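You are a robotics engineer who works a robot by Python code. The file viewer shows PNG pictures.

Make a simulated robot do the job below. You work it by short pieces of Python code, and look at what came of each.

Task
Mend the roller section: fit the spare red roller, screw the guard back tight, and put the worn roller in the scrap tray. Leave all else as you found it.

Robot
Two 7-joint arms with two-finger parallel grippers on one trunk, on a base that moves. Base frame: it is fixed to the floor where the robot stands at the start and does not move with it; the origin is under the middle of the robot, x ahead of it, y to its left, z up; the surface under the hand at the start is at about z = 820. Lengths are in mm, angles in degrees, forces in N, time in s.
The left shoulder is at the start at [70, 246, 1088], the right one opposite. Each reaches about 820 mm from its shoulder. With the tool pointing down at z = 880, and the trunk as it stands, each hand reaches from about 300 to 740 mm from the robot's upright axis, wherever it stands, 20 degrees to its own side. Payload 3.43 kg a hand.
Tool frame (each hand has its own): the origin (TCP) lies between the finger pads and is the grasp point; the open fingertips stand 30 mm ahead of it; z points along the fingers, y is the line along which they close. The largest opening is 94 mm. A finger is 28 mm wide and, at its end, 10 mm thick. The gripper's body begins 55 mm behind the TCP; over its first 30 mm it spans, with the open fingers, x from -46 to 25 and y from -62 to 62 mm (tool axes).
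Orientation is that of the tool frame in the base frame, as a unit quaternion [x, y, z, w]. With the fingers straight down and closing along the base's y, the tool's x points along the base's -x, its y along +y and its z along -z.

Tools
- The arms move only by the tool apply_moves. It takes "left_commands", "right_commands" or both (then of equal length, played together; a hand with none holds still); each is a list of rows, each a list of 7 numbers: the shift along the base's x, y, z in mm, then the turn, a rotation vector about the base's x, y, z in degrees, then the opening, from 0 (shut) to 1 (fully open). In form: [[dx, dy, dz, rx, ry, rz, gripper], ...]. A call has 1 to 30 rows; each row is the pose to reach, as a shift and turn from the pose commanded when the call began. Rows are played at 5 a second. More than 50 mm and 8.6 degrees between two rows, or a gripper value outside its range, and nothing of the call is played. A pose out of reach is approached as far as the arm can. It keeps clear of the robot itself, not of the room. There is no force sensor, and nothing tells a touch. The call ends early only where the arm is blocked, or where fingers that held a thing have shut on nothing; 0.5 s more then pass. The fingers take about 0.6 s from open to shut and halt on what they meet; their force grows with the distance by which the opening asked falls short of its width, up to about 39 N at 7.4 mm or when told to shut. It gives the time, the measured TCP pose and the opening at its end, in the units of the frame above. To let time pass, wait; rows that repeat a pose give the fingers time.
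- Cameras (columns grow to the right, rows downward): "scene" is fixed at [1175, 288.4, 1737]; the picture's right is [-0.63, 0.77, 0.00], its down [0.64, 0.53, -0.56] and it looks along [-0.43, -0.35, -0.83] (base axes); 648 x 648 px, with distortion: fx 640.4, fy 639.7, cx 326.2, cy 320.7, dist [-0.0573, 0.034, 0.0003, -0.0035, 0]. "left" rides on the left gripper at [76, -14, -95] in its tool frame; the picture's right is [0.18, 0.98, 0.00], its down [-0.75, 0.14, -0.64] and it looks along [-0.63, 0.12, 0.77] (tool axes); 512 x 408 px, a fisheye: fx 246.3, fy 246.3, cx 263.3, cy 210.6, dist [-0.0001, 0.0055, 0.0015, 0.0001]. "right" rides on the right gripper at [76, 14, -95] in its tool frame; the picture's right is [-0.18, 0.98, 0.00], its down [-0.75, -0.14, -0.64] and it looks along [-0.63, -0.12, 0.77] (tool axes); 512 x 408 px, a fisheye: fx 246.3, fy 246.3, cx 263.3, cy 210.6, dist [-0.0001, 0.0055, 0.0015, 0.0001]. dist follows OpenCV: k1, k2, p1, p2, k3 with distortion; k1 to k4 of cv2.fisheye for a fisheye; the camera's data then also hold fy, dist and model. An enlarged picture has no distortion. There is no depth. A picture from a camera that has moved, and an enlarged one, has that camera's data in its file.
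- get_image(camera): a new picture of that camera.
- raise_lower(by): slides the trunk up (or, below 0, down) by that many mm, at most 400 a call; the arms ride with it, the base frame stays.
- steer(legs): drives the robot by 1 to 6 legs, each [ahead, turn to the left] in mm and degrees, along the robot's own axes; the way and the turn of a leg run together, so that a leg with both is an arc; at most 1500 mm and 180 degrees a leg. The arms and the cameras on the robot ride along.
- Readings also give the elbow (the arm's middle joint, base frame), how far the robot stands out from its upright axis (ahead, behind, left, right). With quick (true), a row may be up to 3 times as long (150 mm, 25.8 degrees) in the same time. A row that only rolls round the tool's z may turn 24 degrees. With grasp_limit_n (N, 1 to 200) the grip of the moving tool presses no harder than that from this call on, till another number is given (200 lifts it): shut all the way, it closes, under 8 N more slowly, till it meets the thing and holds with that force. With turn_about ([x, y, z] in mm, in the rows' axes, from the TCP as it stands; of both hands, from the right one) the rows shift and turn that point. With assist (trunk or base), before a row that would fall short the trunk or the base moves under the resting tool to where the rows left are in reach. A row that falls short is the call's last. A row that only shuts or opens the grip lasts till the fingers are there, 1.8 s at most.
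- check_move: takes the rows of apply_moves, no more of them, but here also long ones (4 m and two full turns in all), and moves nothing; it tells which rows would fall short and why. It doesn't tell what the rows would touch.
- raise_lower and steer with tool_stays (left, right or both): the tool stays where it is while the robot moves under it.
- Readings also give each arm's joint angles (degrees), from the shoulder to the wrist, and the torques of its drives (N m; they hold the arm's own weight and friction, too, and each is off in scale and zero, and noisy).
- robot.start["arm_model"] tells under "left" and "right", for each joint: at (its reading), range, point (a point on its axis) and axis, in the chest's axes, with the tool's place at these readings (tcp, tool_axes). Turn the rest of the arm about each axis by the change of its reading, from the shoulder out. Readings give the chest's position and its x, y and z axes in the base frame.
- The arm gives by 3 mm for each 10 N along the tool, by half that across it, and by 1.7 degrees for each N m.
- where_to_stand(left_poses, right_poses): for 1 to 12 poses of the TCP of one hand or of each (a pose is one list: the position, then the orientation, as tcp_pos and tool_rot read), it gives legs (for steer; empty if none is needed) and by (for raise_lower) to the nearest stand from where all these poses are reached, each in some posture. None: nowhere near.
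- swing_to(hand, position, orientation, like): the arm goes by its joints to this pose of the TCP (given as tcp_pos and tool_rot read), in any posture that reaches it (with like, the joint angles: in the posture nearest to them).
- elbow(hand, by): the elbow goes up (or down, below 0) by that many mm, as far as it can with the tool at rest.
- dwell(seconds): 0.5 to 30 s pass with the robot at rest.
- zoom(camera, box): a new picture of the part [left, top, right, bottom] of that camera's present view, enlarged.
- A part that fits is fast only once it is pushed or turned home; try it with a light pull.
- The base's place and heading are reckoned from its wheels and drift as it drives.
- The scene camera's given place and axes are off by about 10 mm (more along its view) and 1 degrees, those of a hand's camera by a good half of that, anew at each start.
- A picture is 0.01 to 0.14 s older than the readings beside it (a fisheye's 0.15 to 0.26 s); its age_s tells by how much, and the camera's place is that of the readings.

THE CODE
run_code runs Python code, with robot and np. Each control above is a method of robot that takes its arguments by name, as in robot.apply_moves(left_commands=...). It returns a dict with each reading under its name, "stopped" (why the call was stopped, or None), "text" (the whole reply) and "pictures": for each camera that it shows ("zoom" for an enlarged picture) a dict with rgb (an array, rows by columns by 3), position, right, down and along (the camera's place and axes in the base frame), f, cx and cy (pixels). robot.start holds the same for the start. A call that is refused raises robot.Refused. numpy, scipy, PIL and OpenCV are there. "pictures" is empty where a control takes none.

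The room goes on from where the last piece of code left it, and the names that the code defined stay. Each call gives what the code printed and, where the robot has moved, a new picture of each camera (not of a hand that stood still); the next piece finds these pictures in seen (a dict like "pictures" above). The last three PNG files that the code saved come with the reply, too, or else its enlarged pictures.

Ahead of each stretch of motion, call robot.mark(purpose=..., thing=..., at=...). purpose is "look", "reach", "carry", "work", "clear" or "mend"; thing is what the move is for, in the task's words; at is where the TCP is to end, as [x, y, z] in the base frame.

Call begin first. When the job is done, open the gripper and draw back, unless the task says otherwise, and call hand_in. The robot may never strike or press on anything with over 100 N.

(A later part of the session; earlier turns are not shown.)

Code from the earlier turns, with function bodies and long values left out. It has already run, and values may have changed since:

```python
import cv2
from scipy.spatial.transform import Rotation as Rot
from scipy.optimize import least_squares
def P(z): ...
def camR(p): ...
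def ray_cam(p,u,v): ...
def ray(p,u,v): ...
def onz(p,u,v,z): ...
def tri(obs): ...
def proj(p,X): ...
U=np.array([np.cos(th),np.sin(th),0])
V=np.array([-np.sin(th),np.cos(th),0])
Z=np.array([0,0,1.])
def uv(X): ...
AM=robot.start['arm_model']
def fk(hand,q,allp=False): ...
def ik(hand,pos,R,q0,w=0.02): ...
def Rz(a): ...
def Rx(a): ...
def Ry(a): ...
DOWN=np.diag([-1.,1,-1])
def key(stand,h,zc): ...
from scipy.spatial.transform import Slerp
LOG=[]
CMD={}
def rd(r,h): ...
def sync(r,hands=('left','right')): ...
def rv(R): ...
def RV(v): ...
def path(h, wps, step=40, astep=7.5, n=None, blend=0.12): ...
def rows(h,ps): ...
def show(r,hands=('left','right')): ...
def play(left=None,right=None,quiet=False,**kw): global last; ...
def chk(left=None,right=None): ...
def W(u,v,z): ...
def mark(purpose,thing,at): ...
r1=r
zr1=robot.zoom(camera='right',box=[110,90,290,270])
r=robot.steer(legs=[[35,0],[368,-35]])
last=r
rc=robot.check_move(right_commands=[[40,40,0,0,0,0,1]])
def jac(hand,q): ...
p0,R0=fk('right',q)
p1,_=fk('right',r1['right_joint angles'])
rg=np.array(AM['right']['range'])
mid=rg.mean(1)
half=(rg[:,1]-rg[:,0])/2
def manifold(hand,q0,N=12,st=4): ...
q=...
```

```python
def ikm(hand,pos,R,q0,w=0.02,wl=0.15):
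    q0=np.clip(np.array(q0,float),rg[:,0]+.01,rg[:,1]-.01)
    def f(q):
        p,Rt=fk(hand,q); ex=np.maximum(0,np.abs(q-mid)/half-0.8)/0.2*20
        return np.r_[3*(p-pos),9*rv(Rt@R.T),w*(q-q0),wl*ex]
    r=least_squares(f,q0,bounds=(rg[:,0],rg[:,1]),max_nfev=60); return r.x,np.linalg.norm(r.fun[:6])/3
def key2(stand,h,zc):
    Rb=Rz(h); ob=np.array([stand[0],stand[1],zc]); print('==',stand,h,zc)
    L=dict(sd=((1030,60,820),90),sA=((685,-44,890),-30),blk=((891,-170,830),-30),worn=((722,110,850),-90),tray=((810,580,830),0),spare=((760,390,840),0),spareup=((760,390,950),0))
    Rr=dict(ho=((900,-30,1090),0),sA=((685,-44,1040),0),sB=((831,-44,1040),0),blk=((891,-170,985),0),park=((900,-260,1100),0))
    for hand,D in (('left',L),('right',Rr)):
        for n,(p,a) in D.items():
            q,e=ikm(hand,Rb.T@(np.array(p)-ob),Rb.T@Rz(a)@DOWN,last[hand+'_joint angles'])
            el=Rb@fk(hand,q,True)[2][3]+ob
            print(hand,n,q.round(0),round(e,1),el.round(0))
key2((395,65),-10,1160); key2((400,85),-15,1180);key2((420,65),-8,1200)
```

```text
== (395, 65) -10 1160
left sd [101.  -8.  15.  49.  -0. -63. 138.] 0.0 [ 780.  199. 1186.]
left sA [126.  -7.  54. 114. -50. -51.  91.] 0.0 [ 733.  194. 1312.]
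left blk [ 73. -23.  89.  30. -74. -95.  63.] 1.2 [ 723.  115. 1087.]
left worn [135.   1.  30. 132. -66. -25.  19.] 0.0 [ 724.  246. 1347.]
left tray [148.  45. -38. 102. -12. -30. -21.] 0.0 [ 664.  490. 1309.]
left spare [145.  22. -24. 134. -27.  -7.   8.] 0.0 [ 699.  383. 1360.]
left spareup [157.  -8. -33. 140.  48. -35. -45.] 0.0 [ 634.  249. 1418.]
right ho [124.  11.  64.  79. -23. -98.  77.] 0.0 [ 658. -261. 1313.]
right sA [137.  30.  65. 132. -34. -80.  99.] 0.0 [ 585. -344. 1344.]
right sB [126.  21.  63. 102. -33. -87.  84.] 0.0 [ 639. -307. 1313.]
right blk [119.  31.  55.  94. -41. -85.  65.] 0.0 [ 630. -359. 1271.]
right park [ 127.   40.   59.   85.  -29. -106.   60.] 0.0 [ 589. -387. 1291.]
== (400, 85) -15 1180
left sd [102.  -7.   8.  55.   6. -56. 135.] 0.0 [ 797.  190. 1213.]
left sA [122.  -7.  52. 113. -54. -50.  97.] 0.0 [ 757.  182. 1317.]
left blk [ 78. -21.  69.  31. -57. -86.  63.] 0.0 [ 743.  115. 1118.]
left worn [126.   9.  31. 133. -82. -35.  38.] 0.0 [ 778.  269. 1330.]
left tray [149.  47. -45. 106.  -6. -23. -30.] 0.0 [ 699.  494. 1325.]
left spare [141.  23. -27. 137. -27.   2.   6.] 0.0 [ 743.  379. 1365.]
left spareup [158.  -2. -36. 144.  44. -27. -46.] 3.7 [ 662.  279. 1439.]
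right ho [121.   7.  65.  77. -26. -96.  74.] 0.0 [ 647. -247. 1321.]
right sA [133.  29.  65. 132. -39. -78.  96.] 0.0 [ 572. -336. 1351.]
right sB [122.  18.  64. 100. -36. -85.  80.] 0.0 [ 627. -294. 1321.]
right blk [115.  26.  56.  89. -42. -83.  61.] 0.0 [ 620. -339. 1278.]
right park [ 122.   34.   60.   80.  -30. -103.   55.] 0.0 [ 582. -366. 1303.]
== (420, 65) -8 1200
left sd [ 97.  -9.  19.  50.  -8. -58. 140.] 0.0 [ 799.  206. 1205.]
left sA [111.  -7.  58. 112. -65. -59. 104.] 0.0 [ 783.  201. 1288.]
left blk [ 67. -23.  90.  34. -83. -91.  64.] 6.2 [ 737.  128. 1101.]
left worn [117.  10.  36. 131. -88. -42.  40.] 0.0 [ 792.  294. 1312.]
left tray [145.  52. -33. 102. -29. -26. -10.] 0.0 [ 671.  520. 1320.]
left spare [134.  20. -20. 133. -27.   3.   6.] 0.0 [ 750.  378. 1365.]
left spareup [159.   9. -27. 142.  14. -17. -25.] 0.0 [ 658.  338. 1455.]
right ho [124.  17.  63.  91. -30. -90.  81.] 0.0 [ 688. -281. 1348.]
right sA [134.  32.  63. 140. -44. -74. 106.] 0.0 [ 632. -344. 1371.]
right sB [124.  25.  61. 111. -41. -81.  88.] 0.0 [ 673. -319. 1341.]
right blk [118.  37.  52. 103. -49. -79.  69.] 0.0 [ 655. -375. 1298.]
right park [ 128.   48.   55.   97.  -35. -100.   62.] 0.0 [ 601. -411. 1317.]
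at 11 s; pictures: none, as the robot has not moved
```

```python
mark('reach','screwdriver',W(990,30,1105))
r=robot.raise_lower(by=70,tool_stays='both'); last=r; show(r)
r=robot.elbow(hand='right',by=60); last=r; show(r); print(r['stands out'])
el=uv(r['right_elbow'])
if el[1]>-350:
    r=robot.steer(legs=[[42,-5.2]]); last=r; print(r['text'])
sync(r); show(r)
```

```text
left pos [ 892.9 -319.  1081.4] uv [ 944.06   88.24 1081.4 ] d [ -0.6   2.4 -23.7] dR [-0.08  0.14  0.  ] w 94.1 
   q [135.3, -7.8, 22.4, 55.8, 18.6, -96.0, 52.2] tq [16.06, 5.83, 0.93, -8.46, 0.09, 0.06, -0.22] elb [ 648.  240. 1301.]
right pos [ 615.9 -456.6 1083.6] uv [ 751.16 -153.53 1083.6 ] d [ 0.4  2.  -1.1] dR [-0.11  0.03  0.11] w 94.2 
   q [143.4, 47.8, 56.0, 113.2, -23.2, -104.3, 86.4] tq [9.81, -0.47, 6.01, -3.41, 0.07, -0.06, -0.02] elb [ 512. -388. 1281.]
t 12.0 stopped the arm was blocked; the commanded pose is now the measured one chest [340.4, -79.4, 1117.0] [342.3, -79.2, -29.8]
left pos [ 892.9 -319.1 1081.7] uv [ 944.1    88.15 1081.7 ] d [ -0.6   2.3 -23.4] dR [-0.08  0.14  0.  ] w 94.1 
   q [135.3, -7.8, 22.4, 55.8, 18.6, -96.0, 52.3] tq [15.63, 5.42, 0.99, -8.92, 0.14, -0.04, -0.2] elb [ 646.  239. 1304.]
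right pos [ 616.  -456.7 1083.7] uv [ 751.3  -153.58 1083.7 ] d [ 0.5  1.9 -1. ] dR [-0.11  0.03  0.11] w 94.2 
   q [143.4, 47.8, 56.0, 113.2, -23.2, -104.3, 86.4] tq [9.78, -0.56, 6.0, -3.4, 0.04, -0.07, -0.02] elb [ 512. -388. 1281.]
t 12.7 stopped None chest [340.4, -79.5, 1116.9] [342.3, -79.2, -29.8]
[659.0, 272.0, 310.0, 519.0]
left pos [ 892.9 -319.1 1081.7] uv [ 944.1    88.15 1081.7 ] d [0. 0. 0.] dR [0. 0. 0.] w 94.1 
   q [135.3, -7.8, 22.4, 55.8, 18.6, -96.0, 52.3] tq [15.63, 5.42, 0.99, -8.92, 0.14, -0.04, -0.2] elb [ 646.  239. 1304.]
right pos [ 616.  -456.7 1083.7] uv [ 751.3  -153.58 1083.7 ] d [0. 0. 0.] dR [0. 0. 0.] w 94.2 
   q [143.4, 47.8, 56.0, 113.2, -23.2, -104.3, 86.4] tq [9.78, -0.56, 6.0, -3.4, 0.04, -0.07, -0.02] elb [ 512. -388. 1281.]
t 12.7 stopped None chest [340.4, -79.5, 1116.9] [342.3, -79.2, -29.8]
at 13 s; pictures: scene, left
```

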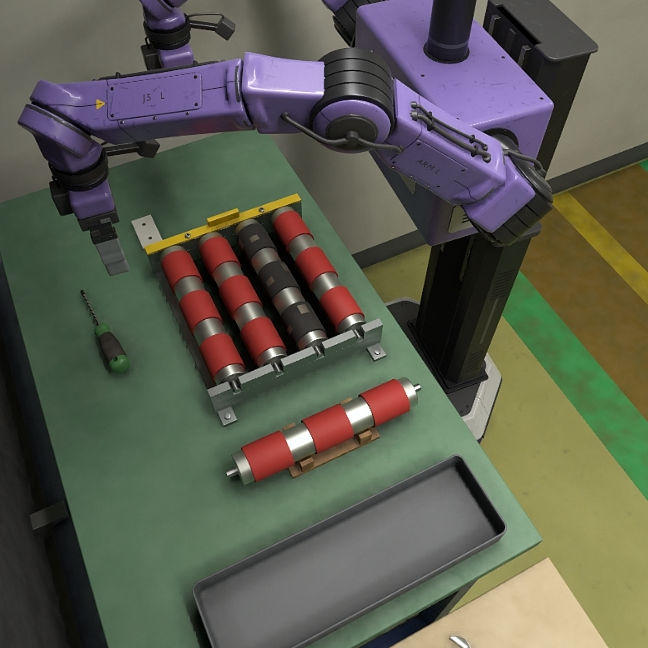

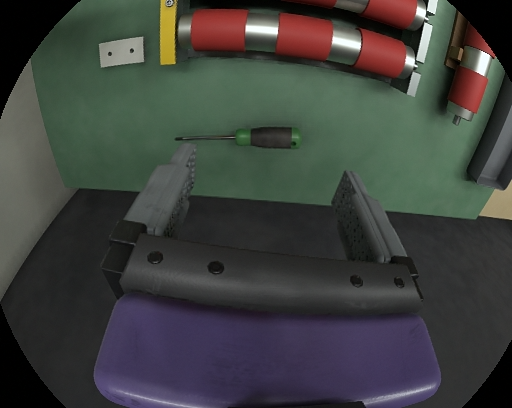

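```python
print(r['text'])
def chest(r=None):
    r=r or last; return np.array(r['chest position']),np.array(r['chest axes']).T
def sim(h,ps,q0=None,pr=True,wl=0.15):
    ob,Rb=chest(); q=np.array(last[h+'_joint angles'] if q0 is None else q0); out=[]
    for p,R,g in ps:
        q,e=ikm(h,Rb.T@(p-ob),Rb.T@R,q,wl=wl); el=uv(Rb@fk(h,q,True)[2][3]+ob); out.append(q)
        if pr: print(uv(p).round(),q.round(),round(e,1),'el',el.round())
    return out
for d in ((10,0,0),(0,10,0),(0,0,10),(10,5,3)):
    sim('right',[(CMD['right'][0]+W(*d),CMD['right'][1],1)])
sim('right',[tuple(CMD['right'])]);
```

```text
t: 12.7
left_tcp_pos: [892.9, -319.1, 1081.7]
left_tool_rot: [0.259, 0.966, -0.001, -0.001]
left_gripper_width: 94.1
left_joint angles: [135.3, -7.8, 22.4, 55.8, 18.6, -96.0, 52.3]
left_joint torques: [15.63, 5.42, 0.99, -8.92, 0.14, -0.04, -0.2]
left_elbow: [687.0, -56.1, 1303.5]
right_tcp_pos: [616.0, -456.7, 1083.7]
right_tool_rot: [0.258, 0.966, -0.002, 0.0]
right_gripper_width: 94.2
right_joint angles: [143.4, 47.8, 56.0, 113.2, -23.2, -104.3, 86.4]
right_joint torques: [9.78, -0.56, 6.0, -3.4, 0.04, -0.07, -0.02]
right_elbow: [299.8, -567.5, 1281.4]
trunk travel left (down, up): [-699.0, 141.0]
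robot x, y, heading: [342.3, -79.2, -29.8]
stands out: [659.0, 272.0, 310.0, 519.0]
chest position: [340.4, -79.5, 1116.9]
chest axes: [[0.8657, -0.5005, 0.0004], [0.5005, 0.8657, -0.0021], [0.0007, 0.002, 1.0]]
[ 761. -154. 1084.] [ 142.   47.   56.  111.  -23. -104.   85.] 0.0 el [ 518. -384. 1280.]
[ 751. -144. 1084.] [ 143.   46.   57.  113.  -23. -103.   87.] 0.0 el [ 517. -383. 1283.]
[ 751. -154. 1094.] [ 144.   47.   56.  112.  -21. -106.   87.] 0.0 el [ 510. -387. 1283.]
[ 761. -149. 1087.] [ 142.   46.   57.  111.  -23. -104.   86.] 0.0 el [ 520. -381. 1283.]
[ 751. -154. 1084.] [ 144.   48.   56.  113.  -23. -104.   86.] 0.0 el [ 512. -388. 1279.]
at 13 s; pictures: none, as the robot has not moved
```

```python
tg=W(855,-105,1105)
ps=path('right',[(tg,None)],step=25); sim('right',ps)
mark('mend','screwdriver',tg)
r=play(right=ps); print(r['stands out'],r['chest axes'])
```

```text
[ 756. -151. 1085.] [ 143.   47.   56.  112.  -23. -104.   86.] 0.0 el [ 516. -385. 1281.]
[ 772. -144. 1088.] [ 141.   44.   57.  108.  -23. -104.   85.] 0.0 el [ 528. -374. 1285.]
[ 793. -134. 1092.] [ 139.   40.   58.  103.  -22. -104.   84.] 0.0 el [ 543. -358. 1288.]
[ 814. -124. 1096.] [ 137.   36.   59.   97.  -21. -105.   82.] 0.0 el [ 558. -342. 1290.]
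[ 834. -115. 1101.] [ 135.   31.   59.   91.  -20. -105.   81.] 0.0 el [ 573. -325. 1291.]
[ 850. -107. 1104.] [ 133.   28.   60.   86.  -19. -106.   80.] 0.0 el [ 584. -312. 1290.]
[ 855. -105. 1105.] [ 133.   27.   60.   84.  -19. -107.   80.] 0.0 el [ 587. -307. 1290.]
right pos [ 731.6 -460.1 1107.1] uv [ 857.5 -107.8 1107.1] d [ 1.08 -3.6   2.1 ] dR [ 0.36  0.02 -0.11] w 94.2 
   q [133.2, 26.8, 59.3, 83.8, -18.0, -106.4, 79.3] tq [13.66, -0.01, 6.18, -3.95, -0.06, 0.0, -0.03] elb [ 586. -305. 1292.]
t 14.6 stopped None chest [339.2, -81.0, 1118.1] [342.3, -79.2, -29.8]
[660.0, 272.0, 309.0, 434.0] [[0.8657, -0.5006, -0.0002], [0.5006, 0.8657, 0.0001], [0.0002, -0.0002, 1.0]]
at 15 s; pictures: scene, right
```

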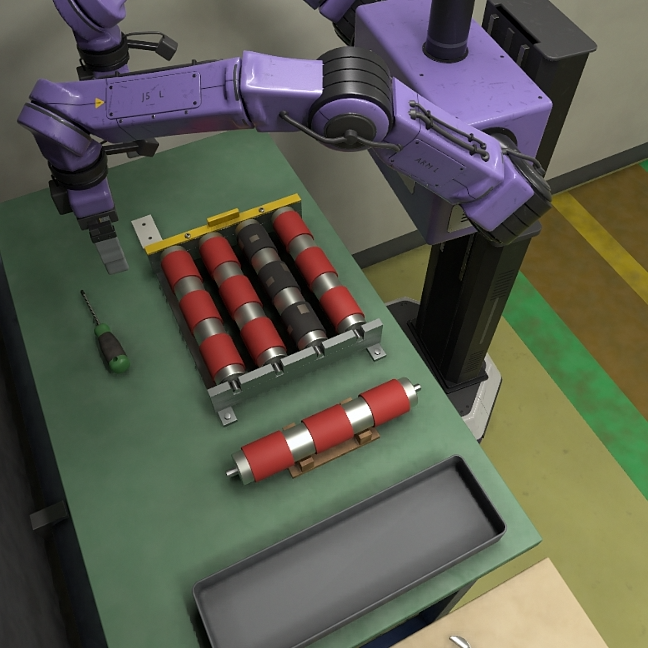

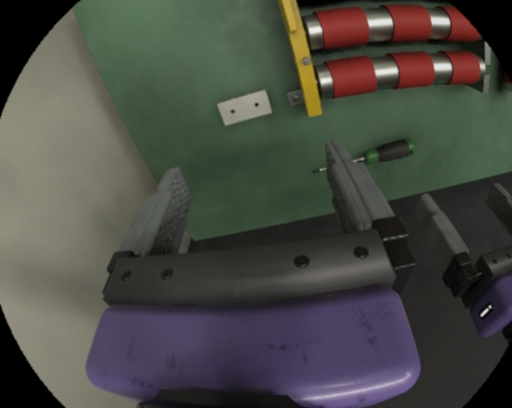

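```python
sync(last)
mf=manifold('right',last['right_joint angles'],8,8)
ob,Rb=chest()
for q in mf[:9]: print(q.round(),uv(Rb@fk('right',q,True)[2][3]+ob).round())
def key3(stand,h,zc,qr):
    Rb=Rz(h); ob=np.array([stand[0],stand[1],zc]); print('==',stand,h,zc,qr.round())
    L=dict(sd=((1030,60,820),90),sA=((685,-44,890),-30),blk=((891,-170,835),-30),worn=((722,110,850),-90),tray=((810,580,830),0),spare=((760,390,840),0),spareup=((780,370,930),0))
    Rr=dict(ho=((900,-30,1090),0),sB=((831,-44,1040),0),sA=((685,-44,1040),0),sAup=((685,-44,1080),0),blk=((891,-170,985),0),park=((920,-260,1150),0))
    for hand,D in (('left',L),('right',Rr)):
        for n,(p,a) in D.items():
            q,e=ikm(hand,Rb.T@(np.array(p)-ob),Rb.T@Rz(a)@DOWN,last[hand+'_joint angles'] if hand=='left' else qr)
            if hand=='right': qr=q
            el=Rb@fk(hand,q,True)[2][3]+ob
            print(hand,n,q.round(0),round(e,1),el.round(0))
key3((393,65),-13,1150,mf[3]); key3((393,65),-13,1118,mf[3])
```

```text
[153.   5.  25.  84.  10. -88.  50.] [ 544. -210. 1363.]
[151.   9.  28.  84.   5. -89.  54.] [ 548. -225. 1358.]
[149.  12.  32.  84.   1. -91.  58.] [ 553. -240. 1352.]
[147.  15.  37.  84.  -3. -93.  62.] [ 558. -254. 1344.]
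[145.  18.  41.  84.  -7. -95.  65.] [ 563. -267. 1335.]
[142.  20.  45.  84. -10. -98.  69.] [ 569. -279. 1326.]
[ 139.   23.   50.   84.  -13. -100.   72.] [ 575. -289. 1315.]
[ 136.   25.   55.   84.  -16. -103.   76.] [ 581. -299. 1304.]
[ 133.   27.   59.   84.  -18. -106.   79.] [ 587. -307. 1292.]
== (393, 65) -13 1150 [147.  15.  37.  84.  -3. -93.  62.]
left sd [106.  -7.   9.  56.   7. -59. 134.] 0.0 [ 784.  185. 1201.]
left sA [132.  -7.  52. 117. -44. -46.  87.] 0.0 [ 720.  180. 1328.]
left blk [ 85. -17.  69.  41. -53. -87.  65.] 0.0 [ 752.  122. 1115.]
left worn [140.  -0.  27. 135. -61. -21.  15.] 0.0 [ 715.  228. 1354.]
left tray [149.  43. -45. 104.   2. -29. -33.] 0.0 [ 682.  468. 1310.]
left spare [149.  23. -29. 136. -23.  -7.   3.] 0.0 [ 698.  379. 1360.]
left spareup [155.  -7. -32. 139.  49. -34. -44.] 0.0 [ 653.  239. 1402.]
right ho [137.  -3.  46.  74.  -3. -88.  60.] 0.0 [ 619. -201. 1347.]
right sB [144.   3.  44.  98. -11. -71.  60.] 0.0 [ 590. -229. 1372.]
right sA [148.  22.  59. 129. -26. -71.  86.] 0.0 [ 543. -311. 1377.]
right sAup [147.  26.  65. 126. -21. -82.  90.] 0.0 [ 537. -328. 1370.]
right blk [120.  25.  54.  89. -37. -84.  61.] 0.0 [ 621. -344. 1273.]
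right park [ 130.   26.   56.   67.  -16. -113.   55.] 0.0 [ 596. -342. 1310.]
== (393, 65) -13 1118 [147.  15.  37.  84.  -3. -93.  62.]
left sd [111.  -7.   9.  59.   9. -61. 134.] 0.0 [ 778.  187. 1193.]
left sA [140.  -7.  52. 118. -33. -46.  79.] 0.0 [ 694.  186. 1324.]
left blk [ 90. -15.  68.  45. -48. -89.  67.] 0.0 [ 758.  128. 1105.]
left worn [145.   6.  29. 138. -53. -28.  10.] 0.0 [ 703.  261. 1339.]
left tray [149.  36. -48. 106.  14. -33. -40.] 0.0 [ 685.  442. 1300.]
left spare [155.  18. -32. 139.  -2. -13. -15.] 0.0 [ 673.  359. 1353.]
left spareup [161.  -9. -33. 139.  43. -40. -35.] 0.0 [ 623.  233. 1383.]
right ho [139.  -3.  46.  71.   1. -94.  61.] 0.0 [ 613. -199. 1322.]
right sB [146.   4.  46.  96.  -8. -77.  61.] 0.0 [ 579. -232. 1348.]
right sA [148.  25.  63. 127. -22. -79.  88.] 0.0 [ 536. -323. 1342.]
right sAup [147.  28.  69. 123. -16. -89.  92.] 0.0 [ 532. -335. 1337.]
right blk [121.  27.  58.  89. -34. -90.  64.] 0.0 [ 615. -349. 1244.]
right park [ 130.   25.   60.   63.  -13. -120.   58.] 0.0 [ 598. -336. 1281.]
at 15 s; pictures: none, as the robot has not moved
```

```python
mark('mend','screwdriver',W(1000,0,1115))
r=robot.elbow(hand='right',by=55); last=r; show(r,['right']); print(r['stands out'])
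if uv(r['right_elbow'])[1]>-290:
    r=robot.raise_lower(by=35); last=r; print(r['stopped'])
    mark('reach','screwdriver',W(1000,0,1115))
    r=robot.steer(legs=[[50,-8]]); last=r
sync(r); show(r)
```

```text
right pos [ 731.7 -460.1 1107.1] uv [ 857.59 -107.76 1107.1 ] d [0.1 0.  0. ] dR [-0.14 -0.08 -0.  ] w 94.2 
   q [147.2, 15.0, 36.6, 83.9, -3.1, -92.5, 61.6] tq [13.58, 0.98, 3.57, -5.17, 0.12, 0.02, -0.04] elb [ 563. -251. 1345.]
t 15.8 stopped None chest [339.2, -80.9, 1118.3] [342.3, -79.2, -29.8]
[660.0, 272.0, 309.0, 380.0]
None
left pos [ 896.3 -421.7 1117.8] uv [ 990.54   -3.4  1117.8 ] d [0. 0. 0.] dR [0. 0. 0.] w 94.1 
   q [135.3, -7.9, 22.3, 55.6, 18.7, -96.1, 52.3] tq [15.79, 5.37, 0.87, -8.74, 0.15, 0.0, -0.24] elb [ 720.  188. 1335.]
right pos [ 716.4 -536.  1141.5] uv [ 875.8  -183.02 1141.5 ] d [0. 0. 0.] dR [0. 0. 0.] w 94.2 
   q [147.3, 15.0, 36.5, 84.0, -3.0, -92.4, 61.5] tq [13.57, 1.89, 3.45, -5.03, 0.03, -0.14, 0.01] elb [ 561. -289. 1375.]
t 18.9 stopped None chest [381.1, -107.7, 1152.8] [380.9, -109.8, -37.8]
at 19 s; pictures: scene, right, left
```

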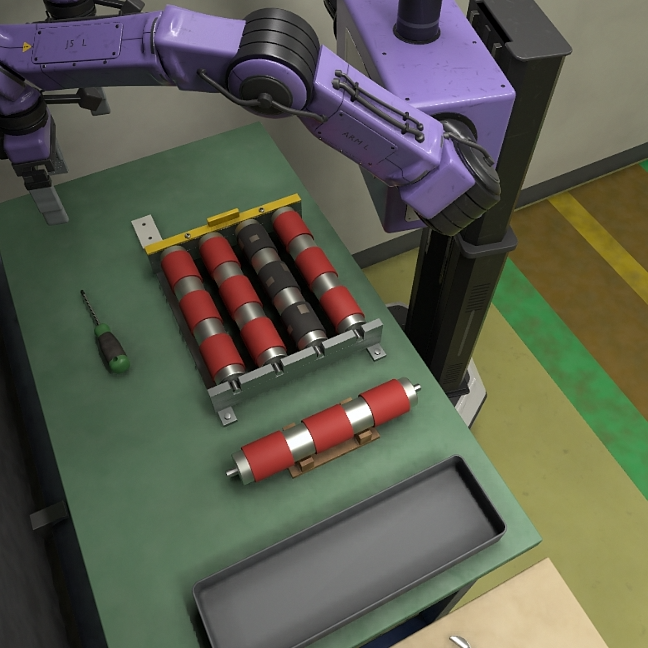

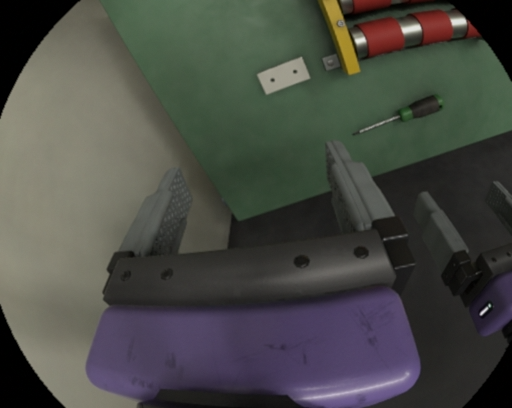

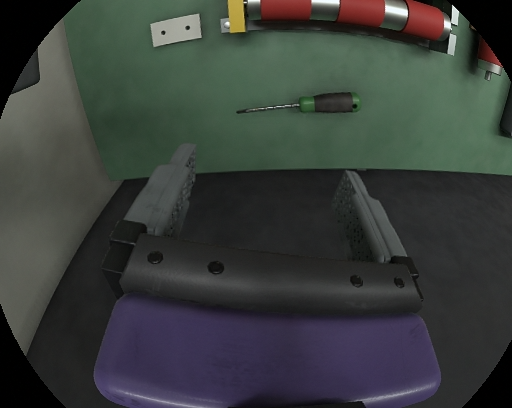

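```python
PICS={}; STAND=1
def tag(p,cam,r,stand,name):
    p=dict(P(p)); p['cam']=cam; p['stand']=stand; p['t']=r['t']
    p['rd']={h:rd(r,h) for h in ('left','right')}; p['q']={h:r[h+'_joint angles'] for h in ('left','right')}; p['chest']=chest(r)
    p['cmd']={h:list(CMD[h]) for h in CMD}
    PICS[name]=p; return p
def zm(name,cam,box): return tag(robot.zoom(camera=cam,box=[int(round(b)) for b in box]),cam,last,STAND,name)
def gi(name,cam): return tag(robot.get_image(camera=cam)['pictures'][cam],cam,last,STAND,name)
for n,c in dict(z1='scene',z2='scene',z3='scene',z4='scene',z5='right',z6='left',z7='right',z8='right',z9='right',za='scene',zb='left',zc='right',zd='scene',ze='left').items(): tag(globals()[n],c,robot.start,0,n)
tag(zr1,'right',r1,0,'zr1')
zm('l1a','left',[140,0,260,60]); zm('l1b','left',[228,60,368,150]); zm('r1a','right',[250,5,370,110])
for n in ('z5','zr1','r1a','z6','l1a'):
    p=PICS[n]; h=p['cam']; t,R=p['rd'][h]; ob,Rb=p['chest']; f,Rf=fk(h,p['q'][h])
    print(n,R.T@(p['position']-t),(R.T@camR(p)).T.round(4).tolist(),'fk-read',Rb@f+ob-t,rv(Rb@Rf@R.T))
```

```text
Traceback (most recent call last):
  File "code17", line 10, in <module>
    for n,c in dict(z1='scene',z2='scene',z3='scene',z4='scene',z5='right',z6='left',z7='right',z8='right',z9='right',za='scene',zb='left',zc='right',zd='scene',ze='left').items(): tag(globals()[n],c,robot.start,0,n)
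                                                                                                                                                                                     ~~~^^^^^^^^^^^^^^^^^^^^^^^^^^^^^^^^
  File "code17", line 4, in tag
    p=dict(P(p)); p['cam']=cam; p['stand']=stand; p['t']=r['t']
           ~^^^
  File "code4", line 5, in P
    def P(z): return z['pictures']['zoom'] if 'pictures' in z else z
                                              ^^^^^^^^^^^^^^^
TypeError: argument of type 'int' is not iterable
at 19 s; pictures: none, as the robot has not moved
```

```python
for n,c in dict(zd='scene',ze='left').items(): tag(globals()[n],c,robot.start,0,n)
tag(zr1,'right',r1,0,'zr1')
zm('l1a','left',[140,0,260,60]); zm('l1b','left',[228,60,368,150]); zm('r1a','right',[250,5,370,110])
for n in ('z5','zr1','r1a','z6','l1a'):
    p=PICS[n]; h=p['cam']; t,R=p['rd'][h]; ob,Rb=p['chest']; f,Rf=fk(h,p['q'][h])
    print(n,R.T@(p['position']-t),(R.T@camR(p)).T.round(4).tolist(),'fk-read',Rb@f+ob-t,rv(Rb@Rf@R.T))
```

```text
z5 [ 75.07  13.85 -91.7 ] [[-0.1854, 0.9826, -0.0003], [-0.7529, -0.1423, -0.6426], [-0.6316, -0.119, 0.7662]] fk-read [-0.06  1.72  0.24] [ 0.01 -0.04 -0.07]
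zr1 [ 75.77  12.77 -93.13] [[-0.1871, 0.9824, -0.0002], [-0.7527, -0.1435, -0.6424], [-0.6312, -0.12, 0.7662]] fk-read [-0.16 -0.07  1.09] [ 0.01 -0.05 -0.14]
r1a [ 73.96  13.84 -92.63] [[-0.1843, 0.9829, 0.0009], [-0.7519, -0.1405, -0.6442], [-0.633, -0.1195, 0.765]] fk-read [ 0.03  0.63 -0.43] [-0.08  0.01 -0.06]
z6 [ 78.29 -15.7  -94.04] [[0.1832, 0.9831, -0.0014], [-0.7525, 0.1393, -0.6436], [-0.6325, 0.119, 0.7653]] fk-read [-0.54  0.02  0.58] [-0.03 -0.08  0.06]
l1a [ 75.48 -15.07 -94.3 ] [[0.1839, 0.9829, 0.0007], [-0.7542, 0.1415, -0.6413], [-0.6304, 0.1173, 0.7672]] fk-read [ 0.17 -0.43  0.43] [-0.   -0.08  0.01]
at 19 s; pictures: 031_zoom.png, 032_zoom.png, 033_zoom.png
```

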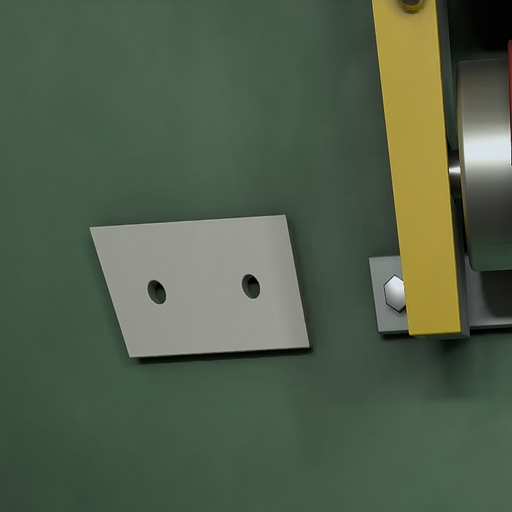

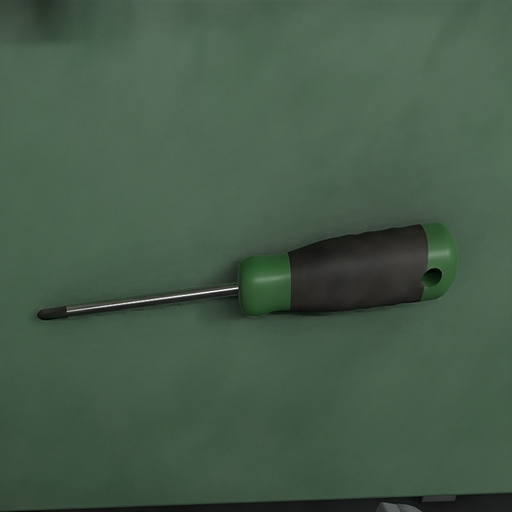

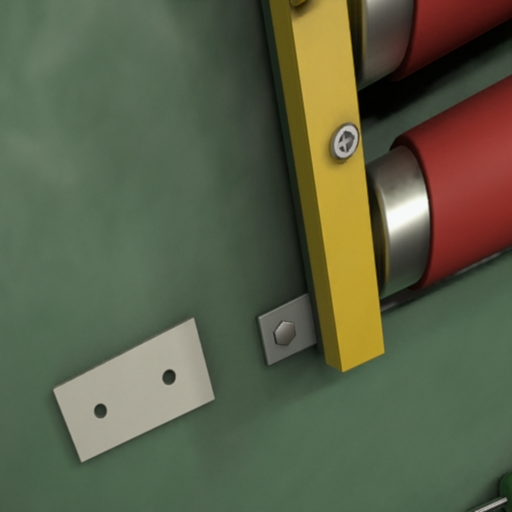

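```python
OBS={}
OBS['z1']=dict(h1=(75,322),h2=(94,365),b_fr=(36,312),b_nr=(96,292),g_ni=(559,249),g_no=(546,228),g_fi=(85,414),g_fo=(76,391))
OBS['z4']=dict(sA=(578,146),sB=(136,301))
OBS['z2']=dict(k_no=(594,168),k_ni=(581,149),k_fo=(62,391),k_fi=(54,369),f_nl=(578,249),f_fl=(116,450))
OBS['z8']=dict(h1=(105.5,237),h2=(213,256),b_nl=(273,228),b_fl=(258,299),sB=(462,308),f_fr=(368,298))
OBS['z9']=dict(g_ni=(338,250),g_no=(240,222),f_nr=(135,195))
OBS['z7']=dict(sA=(259,267))
OBS['z6']=dict(g_ni=(160,242),g_no=(126,222),g_fi=(196,481),g_fo=(178,476),sA=(158,326),sB=(180,438),h1=(119.5,407),h2=(155,421),f_nl=(483,441))
OBS['zb']=dict(f_nl=(17,241)); OBS['ze']=dict(g_fi=(47,122),sdtip=(106,193))
OBS['z3']=dict(sdtip=(170,109),sdhole=(352,479))
OBS['zr1']=dict(g_ni=(327,268),g_no=(298,264),sA=(303.5,360),f_nr=(296,239))
OBS['l1a']=dict(h1=(156.5,292),h2=(251,286),b_nr=(90,227.5),b_nl=(285,215),b_fl=(309.5,346.5),b_fr=(129.5,356.5),g_fo=(409,334),g_fi=(460,332),f_fr=(397,293))
OBS['l1b']=dict(sdtip=(37,315),sdhole=(431,277))
OBS['r1a']=dict(h1=(100,411),h2=(168.5,377),b_nr=(53,390),b_nl=(193.5,319),b_fl=(214.5,399),b_fr=(82,462),g_fo=(342,372),g_fi=(384,352),f_fr=(285,333),sB=(346,141))
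def orth(M): u,_,v=np.linalg.svd(M); return u@v
MOUNT0={'left':(np.array([76,-14,-95.]),orth(np.array([[0.1835,0.983,0],[-0.7533,0.1405,-0.6425],[-0.6315,0.118,0.7662]]).T)),
        'right':(np.array([76,14,-95.]),orth(np.array([[-0.1835,0.983,0],[-0.7533,-0.1405,-0.6425],[-0.6315,-0.118,0.7662]]).T))}
def fused(p,h):
    k='fused'+h
    if k not in p:
        t,R=p['rd'][h]; ob,Rb=p['chest']; f,Rf=fk(h,p['q'][h]); p[k]=((0.6*t+0.4*(Rb@f+ob)),orth(R+Rb@Rf))
    return p[k]
CAL={}
def rod(v): return cv2.Rodrigues(np.radians(np.asarray(v,float)))[0]
def campose(p,C=None):
    C=CAL if C is None else C; z6_=np.zeros(6); c=p['cam']; m=C.get(c,z6_)
    if c=='scene': return p['position']+m[:3],orth(camR(p))@rod(m[3:])
    t,R=fused(p,c); e=C.get((c,p['t']),z6_); t=t+e[:3]; R=rod(e[3:])@R
    if p['stand']!=STAND:
        s=C.get(('stand',p['stand']),np.zeros(3)); Rs=rod([0,0,s[2]]); t=Rs@t+np.r_[s[:2],0]; R=Rs@R
    return t+R@(MOUNT0[c][0]+m[:3]),R@MOUNT0[c][1]@rod(m[3:])
def cp(n):
    p=dict(PICS[n] if isinstance(n,str) else n); t,R=campose(p); p['position']=t; p['right'],p['down'],p['along']=R.T; return p
PT={}; EXTRA=[]
def ba(pr=True,thr=0.12):
    cnt={}
    for n,o in OBS.items():
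        for k in o: cnt.setdefault(k,[]).append(n)
    view=lambda n:(PICS[n]['cam'],PICS[n]['t'] if PICS[n]['cam']!='scene' else 0)
    names=[k for k,v in cnt.items() if k in PT or len({view(n) for n in v})>1]
    par={'scene':[10,10,10,1,1,1],'left':[4,4,4,.6,.6,.6],'right':[4,4,4,.6,.6,.6]}
    for n,o in OBS.items():
        p=PICS[n]
        if p['cam']!='scene':
            par[(p['cam'],p['t'])]=[.5,.5,.5,.07,.07,.07]
            if p['stand']!=STAND: par[('stand',p['stand'])]=[6,6,.7]
        for k in o:
            if k[:2] in('L:','R:'): par[('left' if k[0]=='L' else 'right',p['t'])]=[.5,.5,.5,.07,.07,.07]
    sl={};x0=[];sg=[]
    for k,s in par.items(): sl[k]=slice(len(x0),len(x0)+len(s)); x0+=list(CAL.get(k,np.zeros(len(s)))); sg+=s
    np_=len(x0); sg=np.array(sg,float)
    for k in names: x0+=list(PT[k] if k in PT else tri([(cp(n),*OBS[n][k]) for n in cnt[k]])[0])
    ix={k:i for i,k in enumerate(names)}
    data=[(n,[k for k in o if k in ix],np.array([ray_cam(PICS[n],*o[k]) for k in o if k in ix])) for n,o in OBS.items()]
    data=[d for d in data if d[1]]
    def f(x,det=False):
        C={k:x[s] for k,s in sl.items()}; X=x[np_:].reshape(-1,3); res=[x[:np_]/sg]; D={}
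        for n,ks,dc in data:
            p=PICS[n]; t,R=campose(p,C); Y=X[[ix[k] for k in ks]].copy()
            for j,k in enumerate(ks):
                if k[:2] in('L:','R:'):
                    h='left' if k[0]=='L' else 'right'; th_,Rh=fused(p,h); e=C[(h,p['t'])]; Y[j]=th_+e[:3]+rod(e[3:])@Rh@Y[j]
            c=(Y-t)@R; c/=np.linalg.norm(c,axis=1)[:,None]
            s=np.hypot(1.0/p['f'],0.0004); res.append(((c-dc)/s).ravel()); D[n]=dict(zip(ks,np.degrees(np.linalg.norm(c-dc,axis=1))))
        G={k:X[i] for k,i in ix.items()}
        for e in EXTRA: res.append(np.atleast_1d(e(G)))
        return D if det else np.concatenate(res)
    r=least_squares(f,np.array(x0),loss='soft_l1',f_scale=2,x_scale='jac',max_nfev=40); x=r.x
    sd=np.sqrt(np.abs(np.diag(np.linalg.pinv(r.jac.T@r.jac))))
    for k,s in sl.items(): CAL[k]=x[s]
    for k,i in ix.items(): PT[k]=x[np_+3*i:np_+3*i+3]
    print('cost',r.cost,'n',len(r.fun))
    for k,s in sl.items():
        if isinstance(k,str) or k[0]=='stand': print(k,x[s],'+-',sd[s])
    for k,i in ix.items():
        if pr is True or (pr and k in pr): print(k,PT[k] if k[1]==':' else uv(PT[k]),'+-',sd[np_+3*i:np_+3*i+3])
    print('big',[(n,k,round(e,2)) for n,d in f(x,True).items() for k,e in d.items() if e>thr])
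def level(ks,s=0.15): return lambda G:(np.array([G[k][2] for k in ks if k in G])-np.mean([G[k][2] for k in ks if k in G]))/s
EXTRA=[level(['h1','h2','b_nr','b_nl','b_fr','b_fl']),level(['g_ni','g_no','g_fi','g_fo']),level(['sA','sB']),level(['f_nl','f_nr','f_fr','f_fl'])]
ba()
```

```text
cost 12.608371038342927 n 246
scene [ 5.61 17.35  3.24  0.43  0.22  0.3 ] +- [5.94 6.21 6.04 0.27 0.25 0.25]
left [-1.18 -5.13  2.16  0.32  0.08 -0.22] +- [2.96 3.57 3.05 0.3  0.25 0.23]
right [ 0.46  3.23 -1.53 -0.26  0.43  0.1 ] +- [3.   3.35 3.06 0.28 0.3  0.26]
('stand', 0) [-2.98  1.25  0.01] +- [3.09 3.56 0.21]
h1 [ 881.32 -160.44  810.41] +- [3.32 3.25 3.88]
h2 [ 881.1  -119.81  810.41] +- [3.33 3.27 3.87]
b_fr [ 901.36 -180.11  810.4 ] +- [3.37 3.26 3.88]
b_nr [ 861.35 -180.4   810.39] +- [3.35 3.24 3.88]
g_ni [598.14 -30.23 868.83] +- [3.35 3.35 3.54]
g_no [598.09 -48.62 868.9 ] +- [3.33 3.33 3.54]
g_fi [900.9  -28.84 868.88] +- [3.26 3.34 3.54]
g_fo [900.85 -48.01 868.9 ] +- [3.26 3.31 3.54]
sA [676.94 -36.52 873.54] +- [3.24 3.26 3.55]
sB [822.07 -36.08 873.52] +- [3.23 3.26 3.55]
f_nl [610.69 301.21 814.13] +- [3.93 3.97 3.82]
b_nl [861.17 -99.87 810.4 ] +- [3.34 3.28 3.87]
b_fl [900.9  -99.5  810.38] +- [3.39 3.31 3.88]
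f_fr [885.61 -57.94 814.12] +- [3.35 3.34 3.82]
f_nr [613.31 -59.29 814.13] +- [3.32 3.34 3.82]
sdtip [1032.44  -55.13  808.55] +- [3.6  3.5  3.91]
sdhole [1014.26  135.54  835.44] +- [3.65 3.79 3.62]
big [('z6', 'g_no', np.float64(0.26)), ('z6', 'g_fi', np.float64(0.13)), ('z6', 'g_fo', np.float64(0.19)), ('z6', 'sB', np.float64(0.17)), ('z6', 'h2', np.float64(0.27)), ('z6', 'f_nl', np.float64(0.23)), ('zr1', 'g_ni', np.float64(0.18))]
at 19 s; pictures: none, as the robot has not moved
```

```python
def plane(n,a,b):
    p=cp(n); o,d1=ray(p,*a); _,d2=ray(p,*b); nn=np.cross(d1,d2); return o,nn/np.linalg.norm(nn)
def line3(obs):
    pl=[plane(*o) for o in obs]; N=np.array([p[1] for p in pl]); d=np.linalg.svd(N)[2][-1]
    o,r_=ray(cp(obs[0][0]),*obs[0][1]); 
    ts=[(p[0]-o)@p[1]/(r_@p[1]) for p in pl[1:]]; ws=[(r_@p[1])**2 for p in pl[1:]]; x0=o+r_*np.average(ts,weights=ws)
    x=np.linalg.lstsq(np.vstack([N,d]),np.r_[[p[0]@p[1] for p in pl],x0@d],rcond=None)[0]
    return x,d
def along(n,px,x,d):
    o,r_=ray(cp(n),*px); s=np.linalg.lstsq(np.stack([d,-r_],1),o-x,rcond=None)[0]; return round(float(s[0]),1),round(float(np.linalg.norm(x+d*s[0]-o-r_*s[1])),2)
x,d=line3([('l1b',(37,315),(459,258)),('z3',(170,109),(390,540)),('ze',(106,193),(431,305))]); d*=np.sign(d@V)
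print(uv(x),uv(d)*100)
for px in [(66,311),(238,289),(258,256),(262,316),(288,252),(291,311),(350,235),(352,310),(420,224),(421,302),(445,226),(459,258)]: print(px,along('l1b',px,x,d))
def TR(a): return Rz(-25+a)@DOWN
def HO(yaw,sg):
    zt=Rz(yaw)@U; xt=np.array([0,0,-1.])*sg; return np.stack([xt,np.cross(zt,xt),zt],1)
sv=list(CMD['left'])
for a,sg in ((95.7,1),(-84.3,-1)):
    CMD['left']=list(sv); ps=path('left',[(W(1022,55,840),TR(a))],step=60,astep=15); q=sim('left',ps,pr=False)[-1]; print('pick',a,q.round())
    for yaw in (0,-35):
        CMD['left']=[W(1022,55,840),TR(a),0]; print(' yaw',yaw)
        ps=path('left',[(W(1015,50,930),TR(a)),(W(930,10,1030),HO(yaw,sg))],step=90,astep=22); sim('left',ps,q)
CMD['left']=sv
```

```text
[1032.35  -55.22  808.99] [-10.14  99.43   3.18]
(66, 311) (15.4, 0.04)
(238, 289) (103.8, 0.64)
(258, 256) (114.5, 13.01)
(262, 316) (115.1, 14.69)
(288, 252) (129.1, 12.91)
(291, 311) (129.7, 14.14)
(350, 235) (159.0, 16.51)
(352, 310) (159.9, 17.42)
(420, 224) (191.8, 16.96)
(421, 302) (193.5, 17.89)
(445, 226) (203.6, 14.58)
(459, 258) (211.0, 0.25)
pick 95.7 [109.  -7.  11.  59.   6. -59. 141.]
 yaw 0
[1020.   54.  861.] [113.  -7.  11.  62.   7. -60. 141.] 0.0 el [ 774.  187. 1237.]
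[1014.   50.  911.] [121.  -8.  12.  67.   4. -62. 143.] 0.0 el [ 758.  185. 1275.]
[1002.   44.  946.] [129. -10.  17.  76. -13. -60. 150.] 0.0 el [ 734.  177. 1308.]
[987.  37. 963.] [133. -12.  23.  85. -38. -60. 161.] 0.0 el [ 714.  167. 1326.]
[973.  30. 979.] [137. -16.  27.  94. -58. -64. 172.] 0.0 el [ 693.  150. 1337.]
[959.  23. 996.] [143. -23.  27. 101. -69. -64. 172.] 13.3 el [ 659.  126. 1346.]
[ 944.   17. 1013.] [145. -23.  31. 107. -82. -72. 172.] 29.0 el [ 651.  126. 1352.]
[ 934.   12. 1026.] [  80.   26.   79.  115. -139. -135.  154.] 0.0 el [ 797.  327. 1098.]
[ 930.   10. 1030.] [  81.   27.   77.  117. -143. -133.  151.] 0.0 el [ 798.  332. 1105.]
 yaw -35
[1020.   54.  861.] [113.  -7.  11.  62.   7. -60. 141.] 0.0 el [ 774.  187. 1237.]
[1014.   50.  911.] [121.  -7.  12.  68.   4. -60. 142.] 0.0 el [ 757.  187. 1277.]
[1003.   45.  944.] [130.  -9.  17.  80. -14. -52. 144.] 0.0 el [ 732.  185. 1316.]
[991.  39. 958.] [138. -12.  20.  93. -42. -42. 155.] 0.0 el [ 704.  175. 1342.]
[979.  33. 972.] [145. -21.  18. 104. -71. -32. 172.] 0.1 el [ 659.  138. 1356.]
[967.  27. 987.] [150. -23.  21. 108. -85. -34. 172.] 27.1 el [ 639.  133. 1365.]
[ 954.   22. 1001.] [  94.   36.   71.  120. -138.  -99.  160.] 0.0 el [ 792.  375. 1160.]
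[ 942.   16. 1016.] [  99.   39.   61.  125. -159.  -89.  151.] 0.0 el [ 784.  393. 1175.]
[ 933.   11. 1026.] [ 125.   22.   33.  127. -164.  -88.  172.] 2.2 el [ 768.  324. 1290.]
[ 930.   10. 1030.] [ 127.   19.   31.  127. -164.  -89.  172.] 9.5 el [ 763.  312. 1302.]
pick -84.3 [105.   4.  29.  59. -20. -64. -26.]
 yaw 0
[1020.   54.  861.] [108.   5.  30.  62. -19. -65. -25.] 0.0 el [ 792.  233. 1220.]
[1014.   50.  911.] [116.   4.  30.  67. -19. -68. -23.] 0.0 el [ 780.  233. 1258.]
[1002.   44.  946.] [125.  -2.  27.  76. -27. -66. -21.] 0.0 el [ 754.  210. 1298.]
[987.  37. 963.] [130.  -6.  29.  85. -46. -66. -13.] 0.0 el [ 733.  190. 1319.]
[973.  30. 979.] [131.  -6.  35.  94. -66. -76.  -2.] 0.0 el [ 728.  188. 1324.]
[959.  23. 996.] [131.  -6.  39. 103. -81. -89.   5.] 0.0 el [ 728.  187. 1322.]
[ 944.   17. 1013.] [ 130.   -6.   39.  110.  -93. -102.    9.] 0.0 el [ 732.  186. 1317.]
[ 934.   12. 1026.] [ 129.   -6.   38.  115. -102. -111.    9.] 0.0 el [ 734.  187. 1315.]
[ 930.   10. 1030.] [ 129.   -6.   37.  117. -105. -114.    9.] 0.0 el [ 734.  188. 1315.]
 yaw -35
[1020.   54.  861.] [108.   5.  30.  62. -19. -65. -25.] 0.0 el [ 792.  233. 1220.]
[1014.   50.  911.] [117.   5.  30.  68. -20. -66. -24.] 0.0 el [ 780.  236. 1260.]
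[1003.   45.  944.] [126.   1.  28.  80. -31. -59. -24.] 0.0 el [ 755.  225. 1304.]
[991.  39. 958.] [135.  -6.  24.  92. -50. -47. -19.] 0.0 el [ 720.  197. 1337.]
[979.  33. 972.] [139.  -6.  28. 104. -81. -48.  -2.] 0.0 el [ 707.  197. 1351.]
[967.  27. 987.] [ 140.   -6.   29.  113. -106.  -58.   12.] 0.0 el [ 702.  199. 1356.]
[ 954.   22. 1001.] [ 140.   -6.   28.  120. -125.  -70.   20.] 0.0 el [ 703.  199. 1356.]
[ 942.   16. 1016.] [ 139.   -7.   23.  125. -141.  -83.   23.] 0.0 el [ 706.  198. 1353.]
[ 933.   11. 1026.] [ 139.   -8.   19.  127. -152.  -91.   24.] 0.0 el [ 705.  192. 1351.]
[ 930.   10. 1030.] [ 139.   -9.   17.  127. -156.  -93.   24.] 0.0 el [ 704.  190. 1351.]
at 19 s; pictures: none, as the robot has not moved
```

```python
SDx,SDd=x.copy(),d.copy()
g=SDx+SDd*117; tg=np.r_[g[:2],900]
ps=path('left',[(tg,TR(-84.2),0.62)],astep=8.2); chk(left=ps)
mark('reach','screwdriver',tg); r=play(left=ps)
gi('l2','left')
for k in ('h1','h2','g_fi','sdtip','sdhole','sB','sA'): print(k,proj(cp('l2'),PT[k]))
```

```text
every row is in reach
left pos [ 951.1 -378.1  899.2] uv [1021.78   59.28  899.2 ] d [ 0.41 -2.22 -0.8 ] dR [-0.07  0.09 -0.18] w 59.1 
   q [114.5, 4.9, 27.4, 64.6, -13.5, -67.5, -26.4] tq [17.36, 2.11, 3.09, -7.0, 0.04, 0.04, -0.15] elb [ 784.  236. 1247.]
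t 21.7 stopped None chest [381.0, -107.8, 1152.8] [380.9, -109.8, -37.8]
h1 [[125.02 264.25]]
h2 [[120.89 245.66]]
g_fi [[102.44 233.3 ]]
sdtip [[247.52 237.57]]
sdhole [[296.41  44.51]]
sB [[ 36.81 221.3 ]]
sA [[-35.82 192.29]]
at 22 s; pictures: scene, left
```

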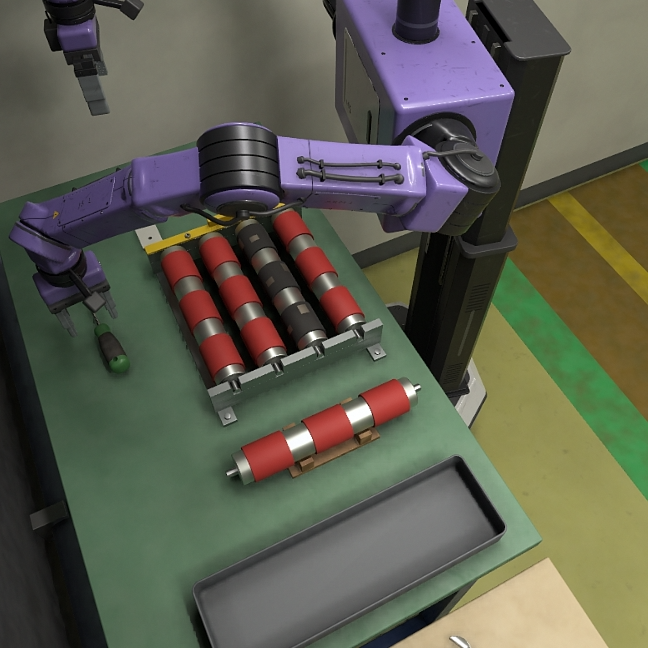

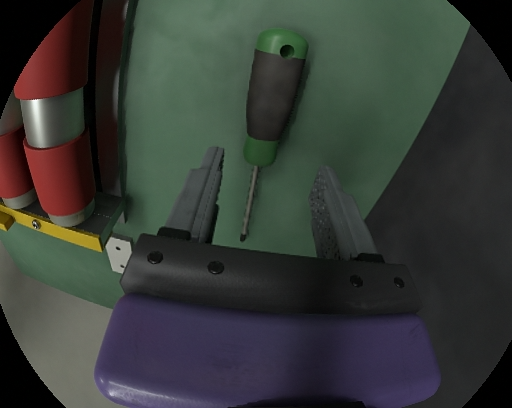

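```python
zm('l2a','left',[85,215,150,280]); zm('l2b','left',[185,135,345,250]); zm('l2c','left',[225,15,335,125])
```

```text
at 22 s; pictures: 038_zoom.png, 039_zoom.png, 040_zoom.png
```

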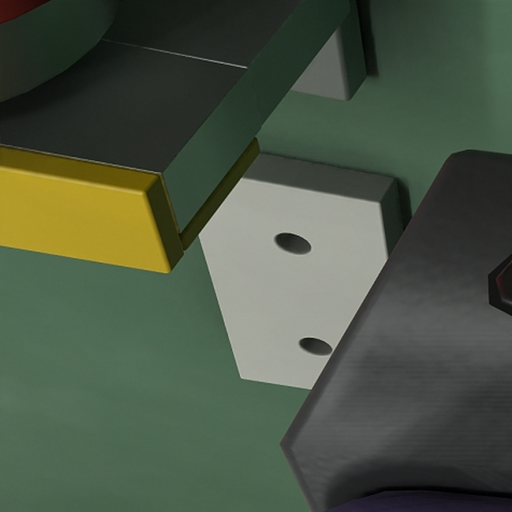

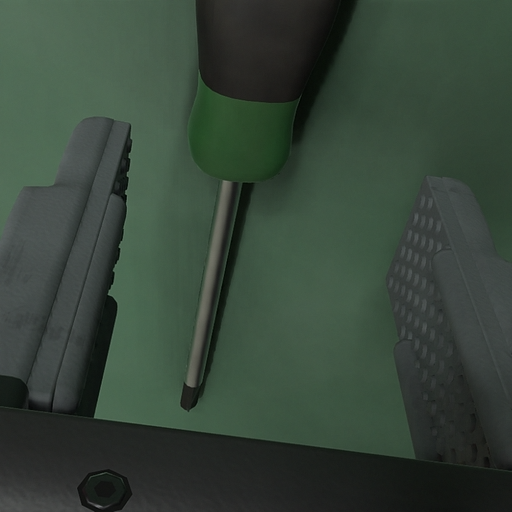

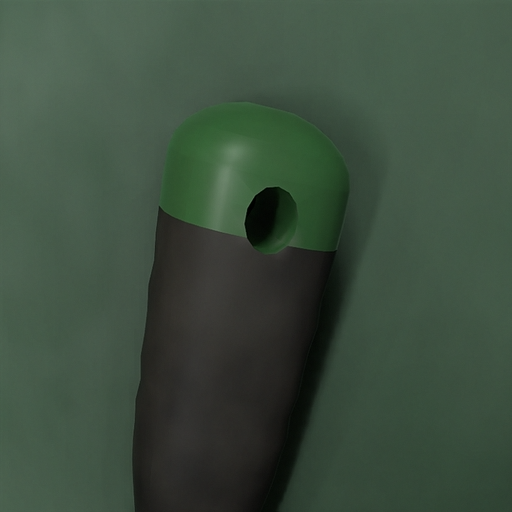

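```python
zm('s2a','scene',[35,260,143,368]); gi('r2','right'); c=proj(cp('r2'),CMD['left'][0]-[0,0,45])[0]; print(c); zm('r2a','right',[c[0]-55,c[1]-55,c[0]+55,c[1]+55]); zm('s2b','scene',[35,15,143,123])
```

```text
[415.58 121.79]
at 22 s; pictures: 041_zoom.png, 043_zoom.png, 044_zoom.png
```

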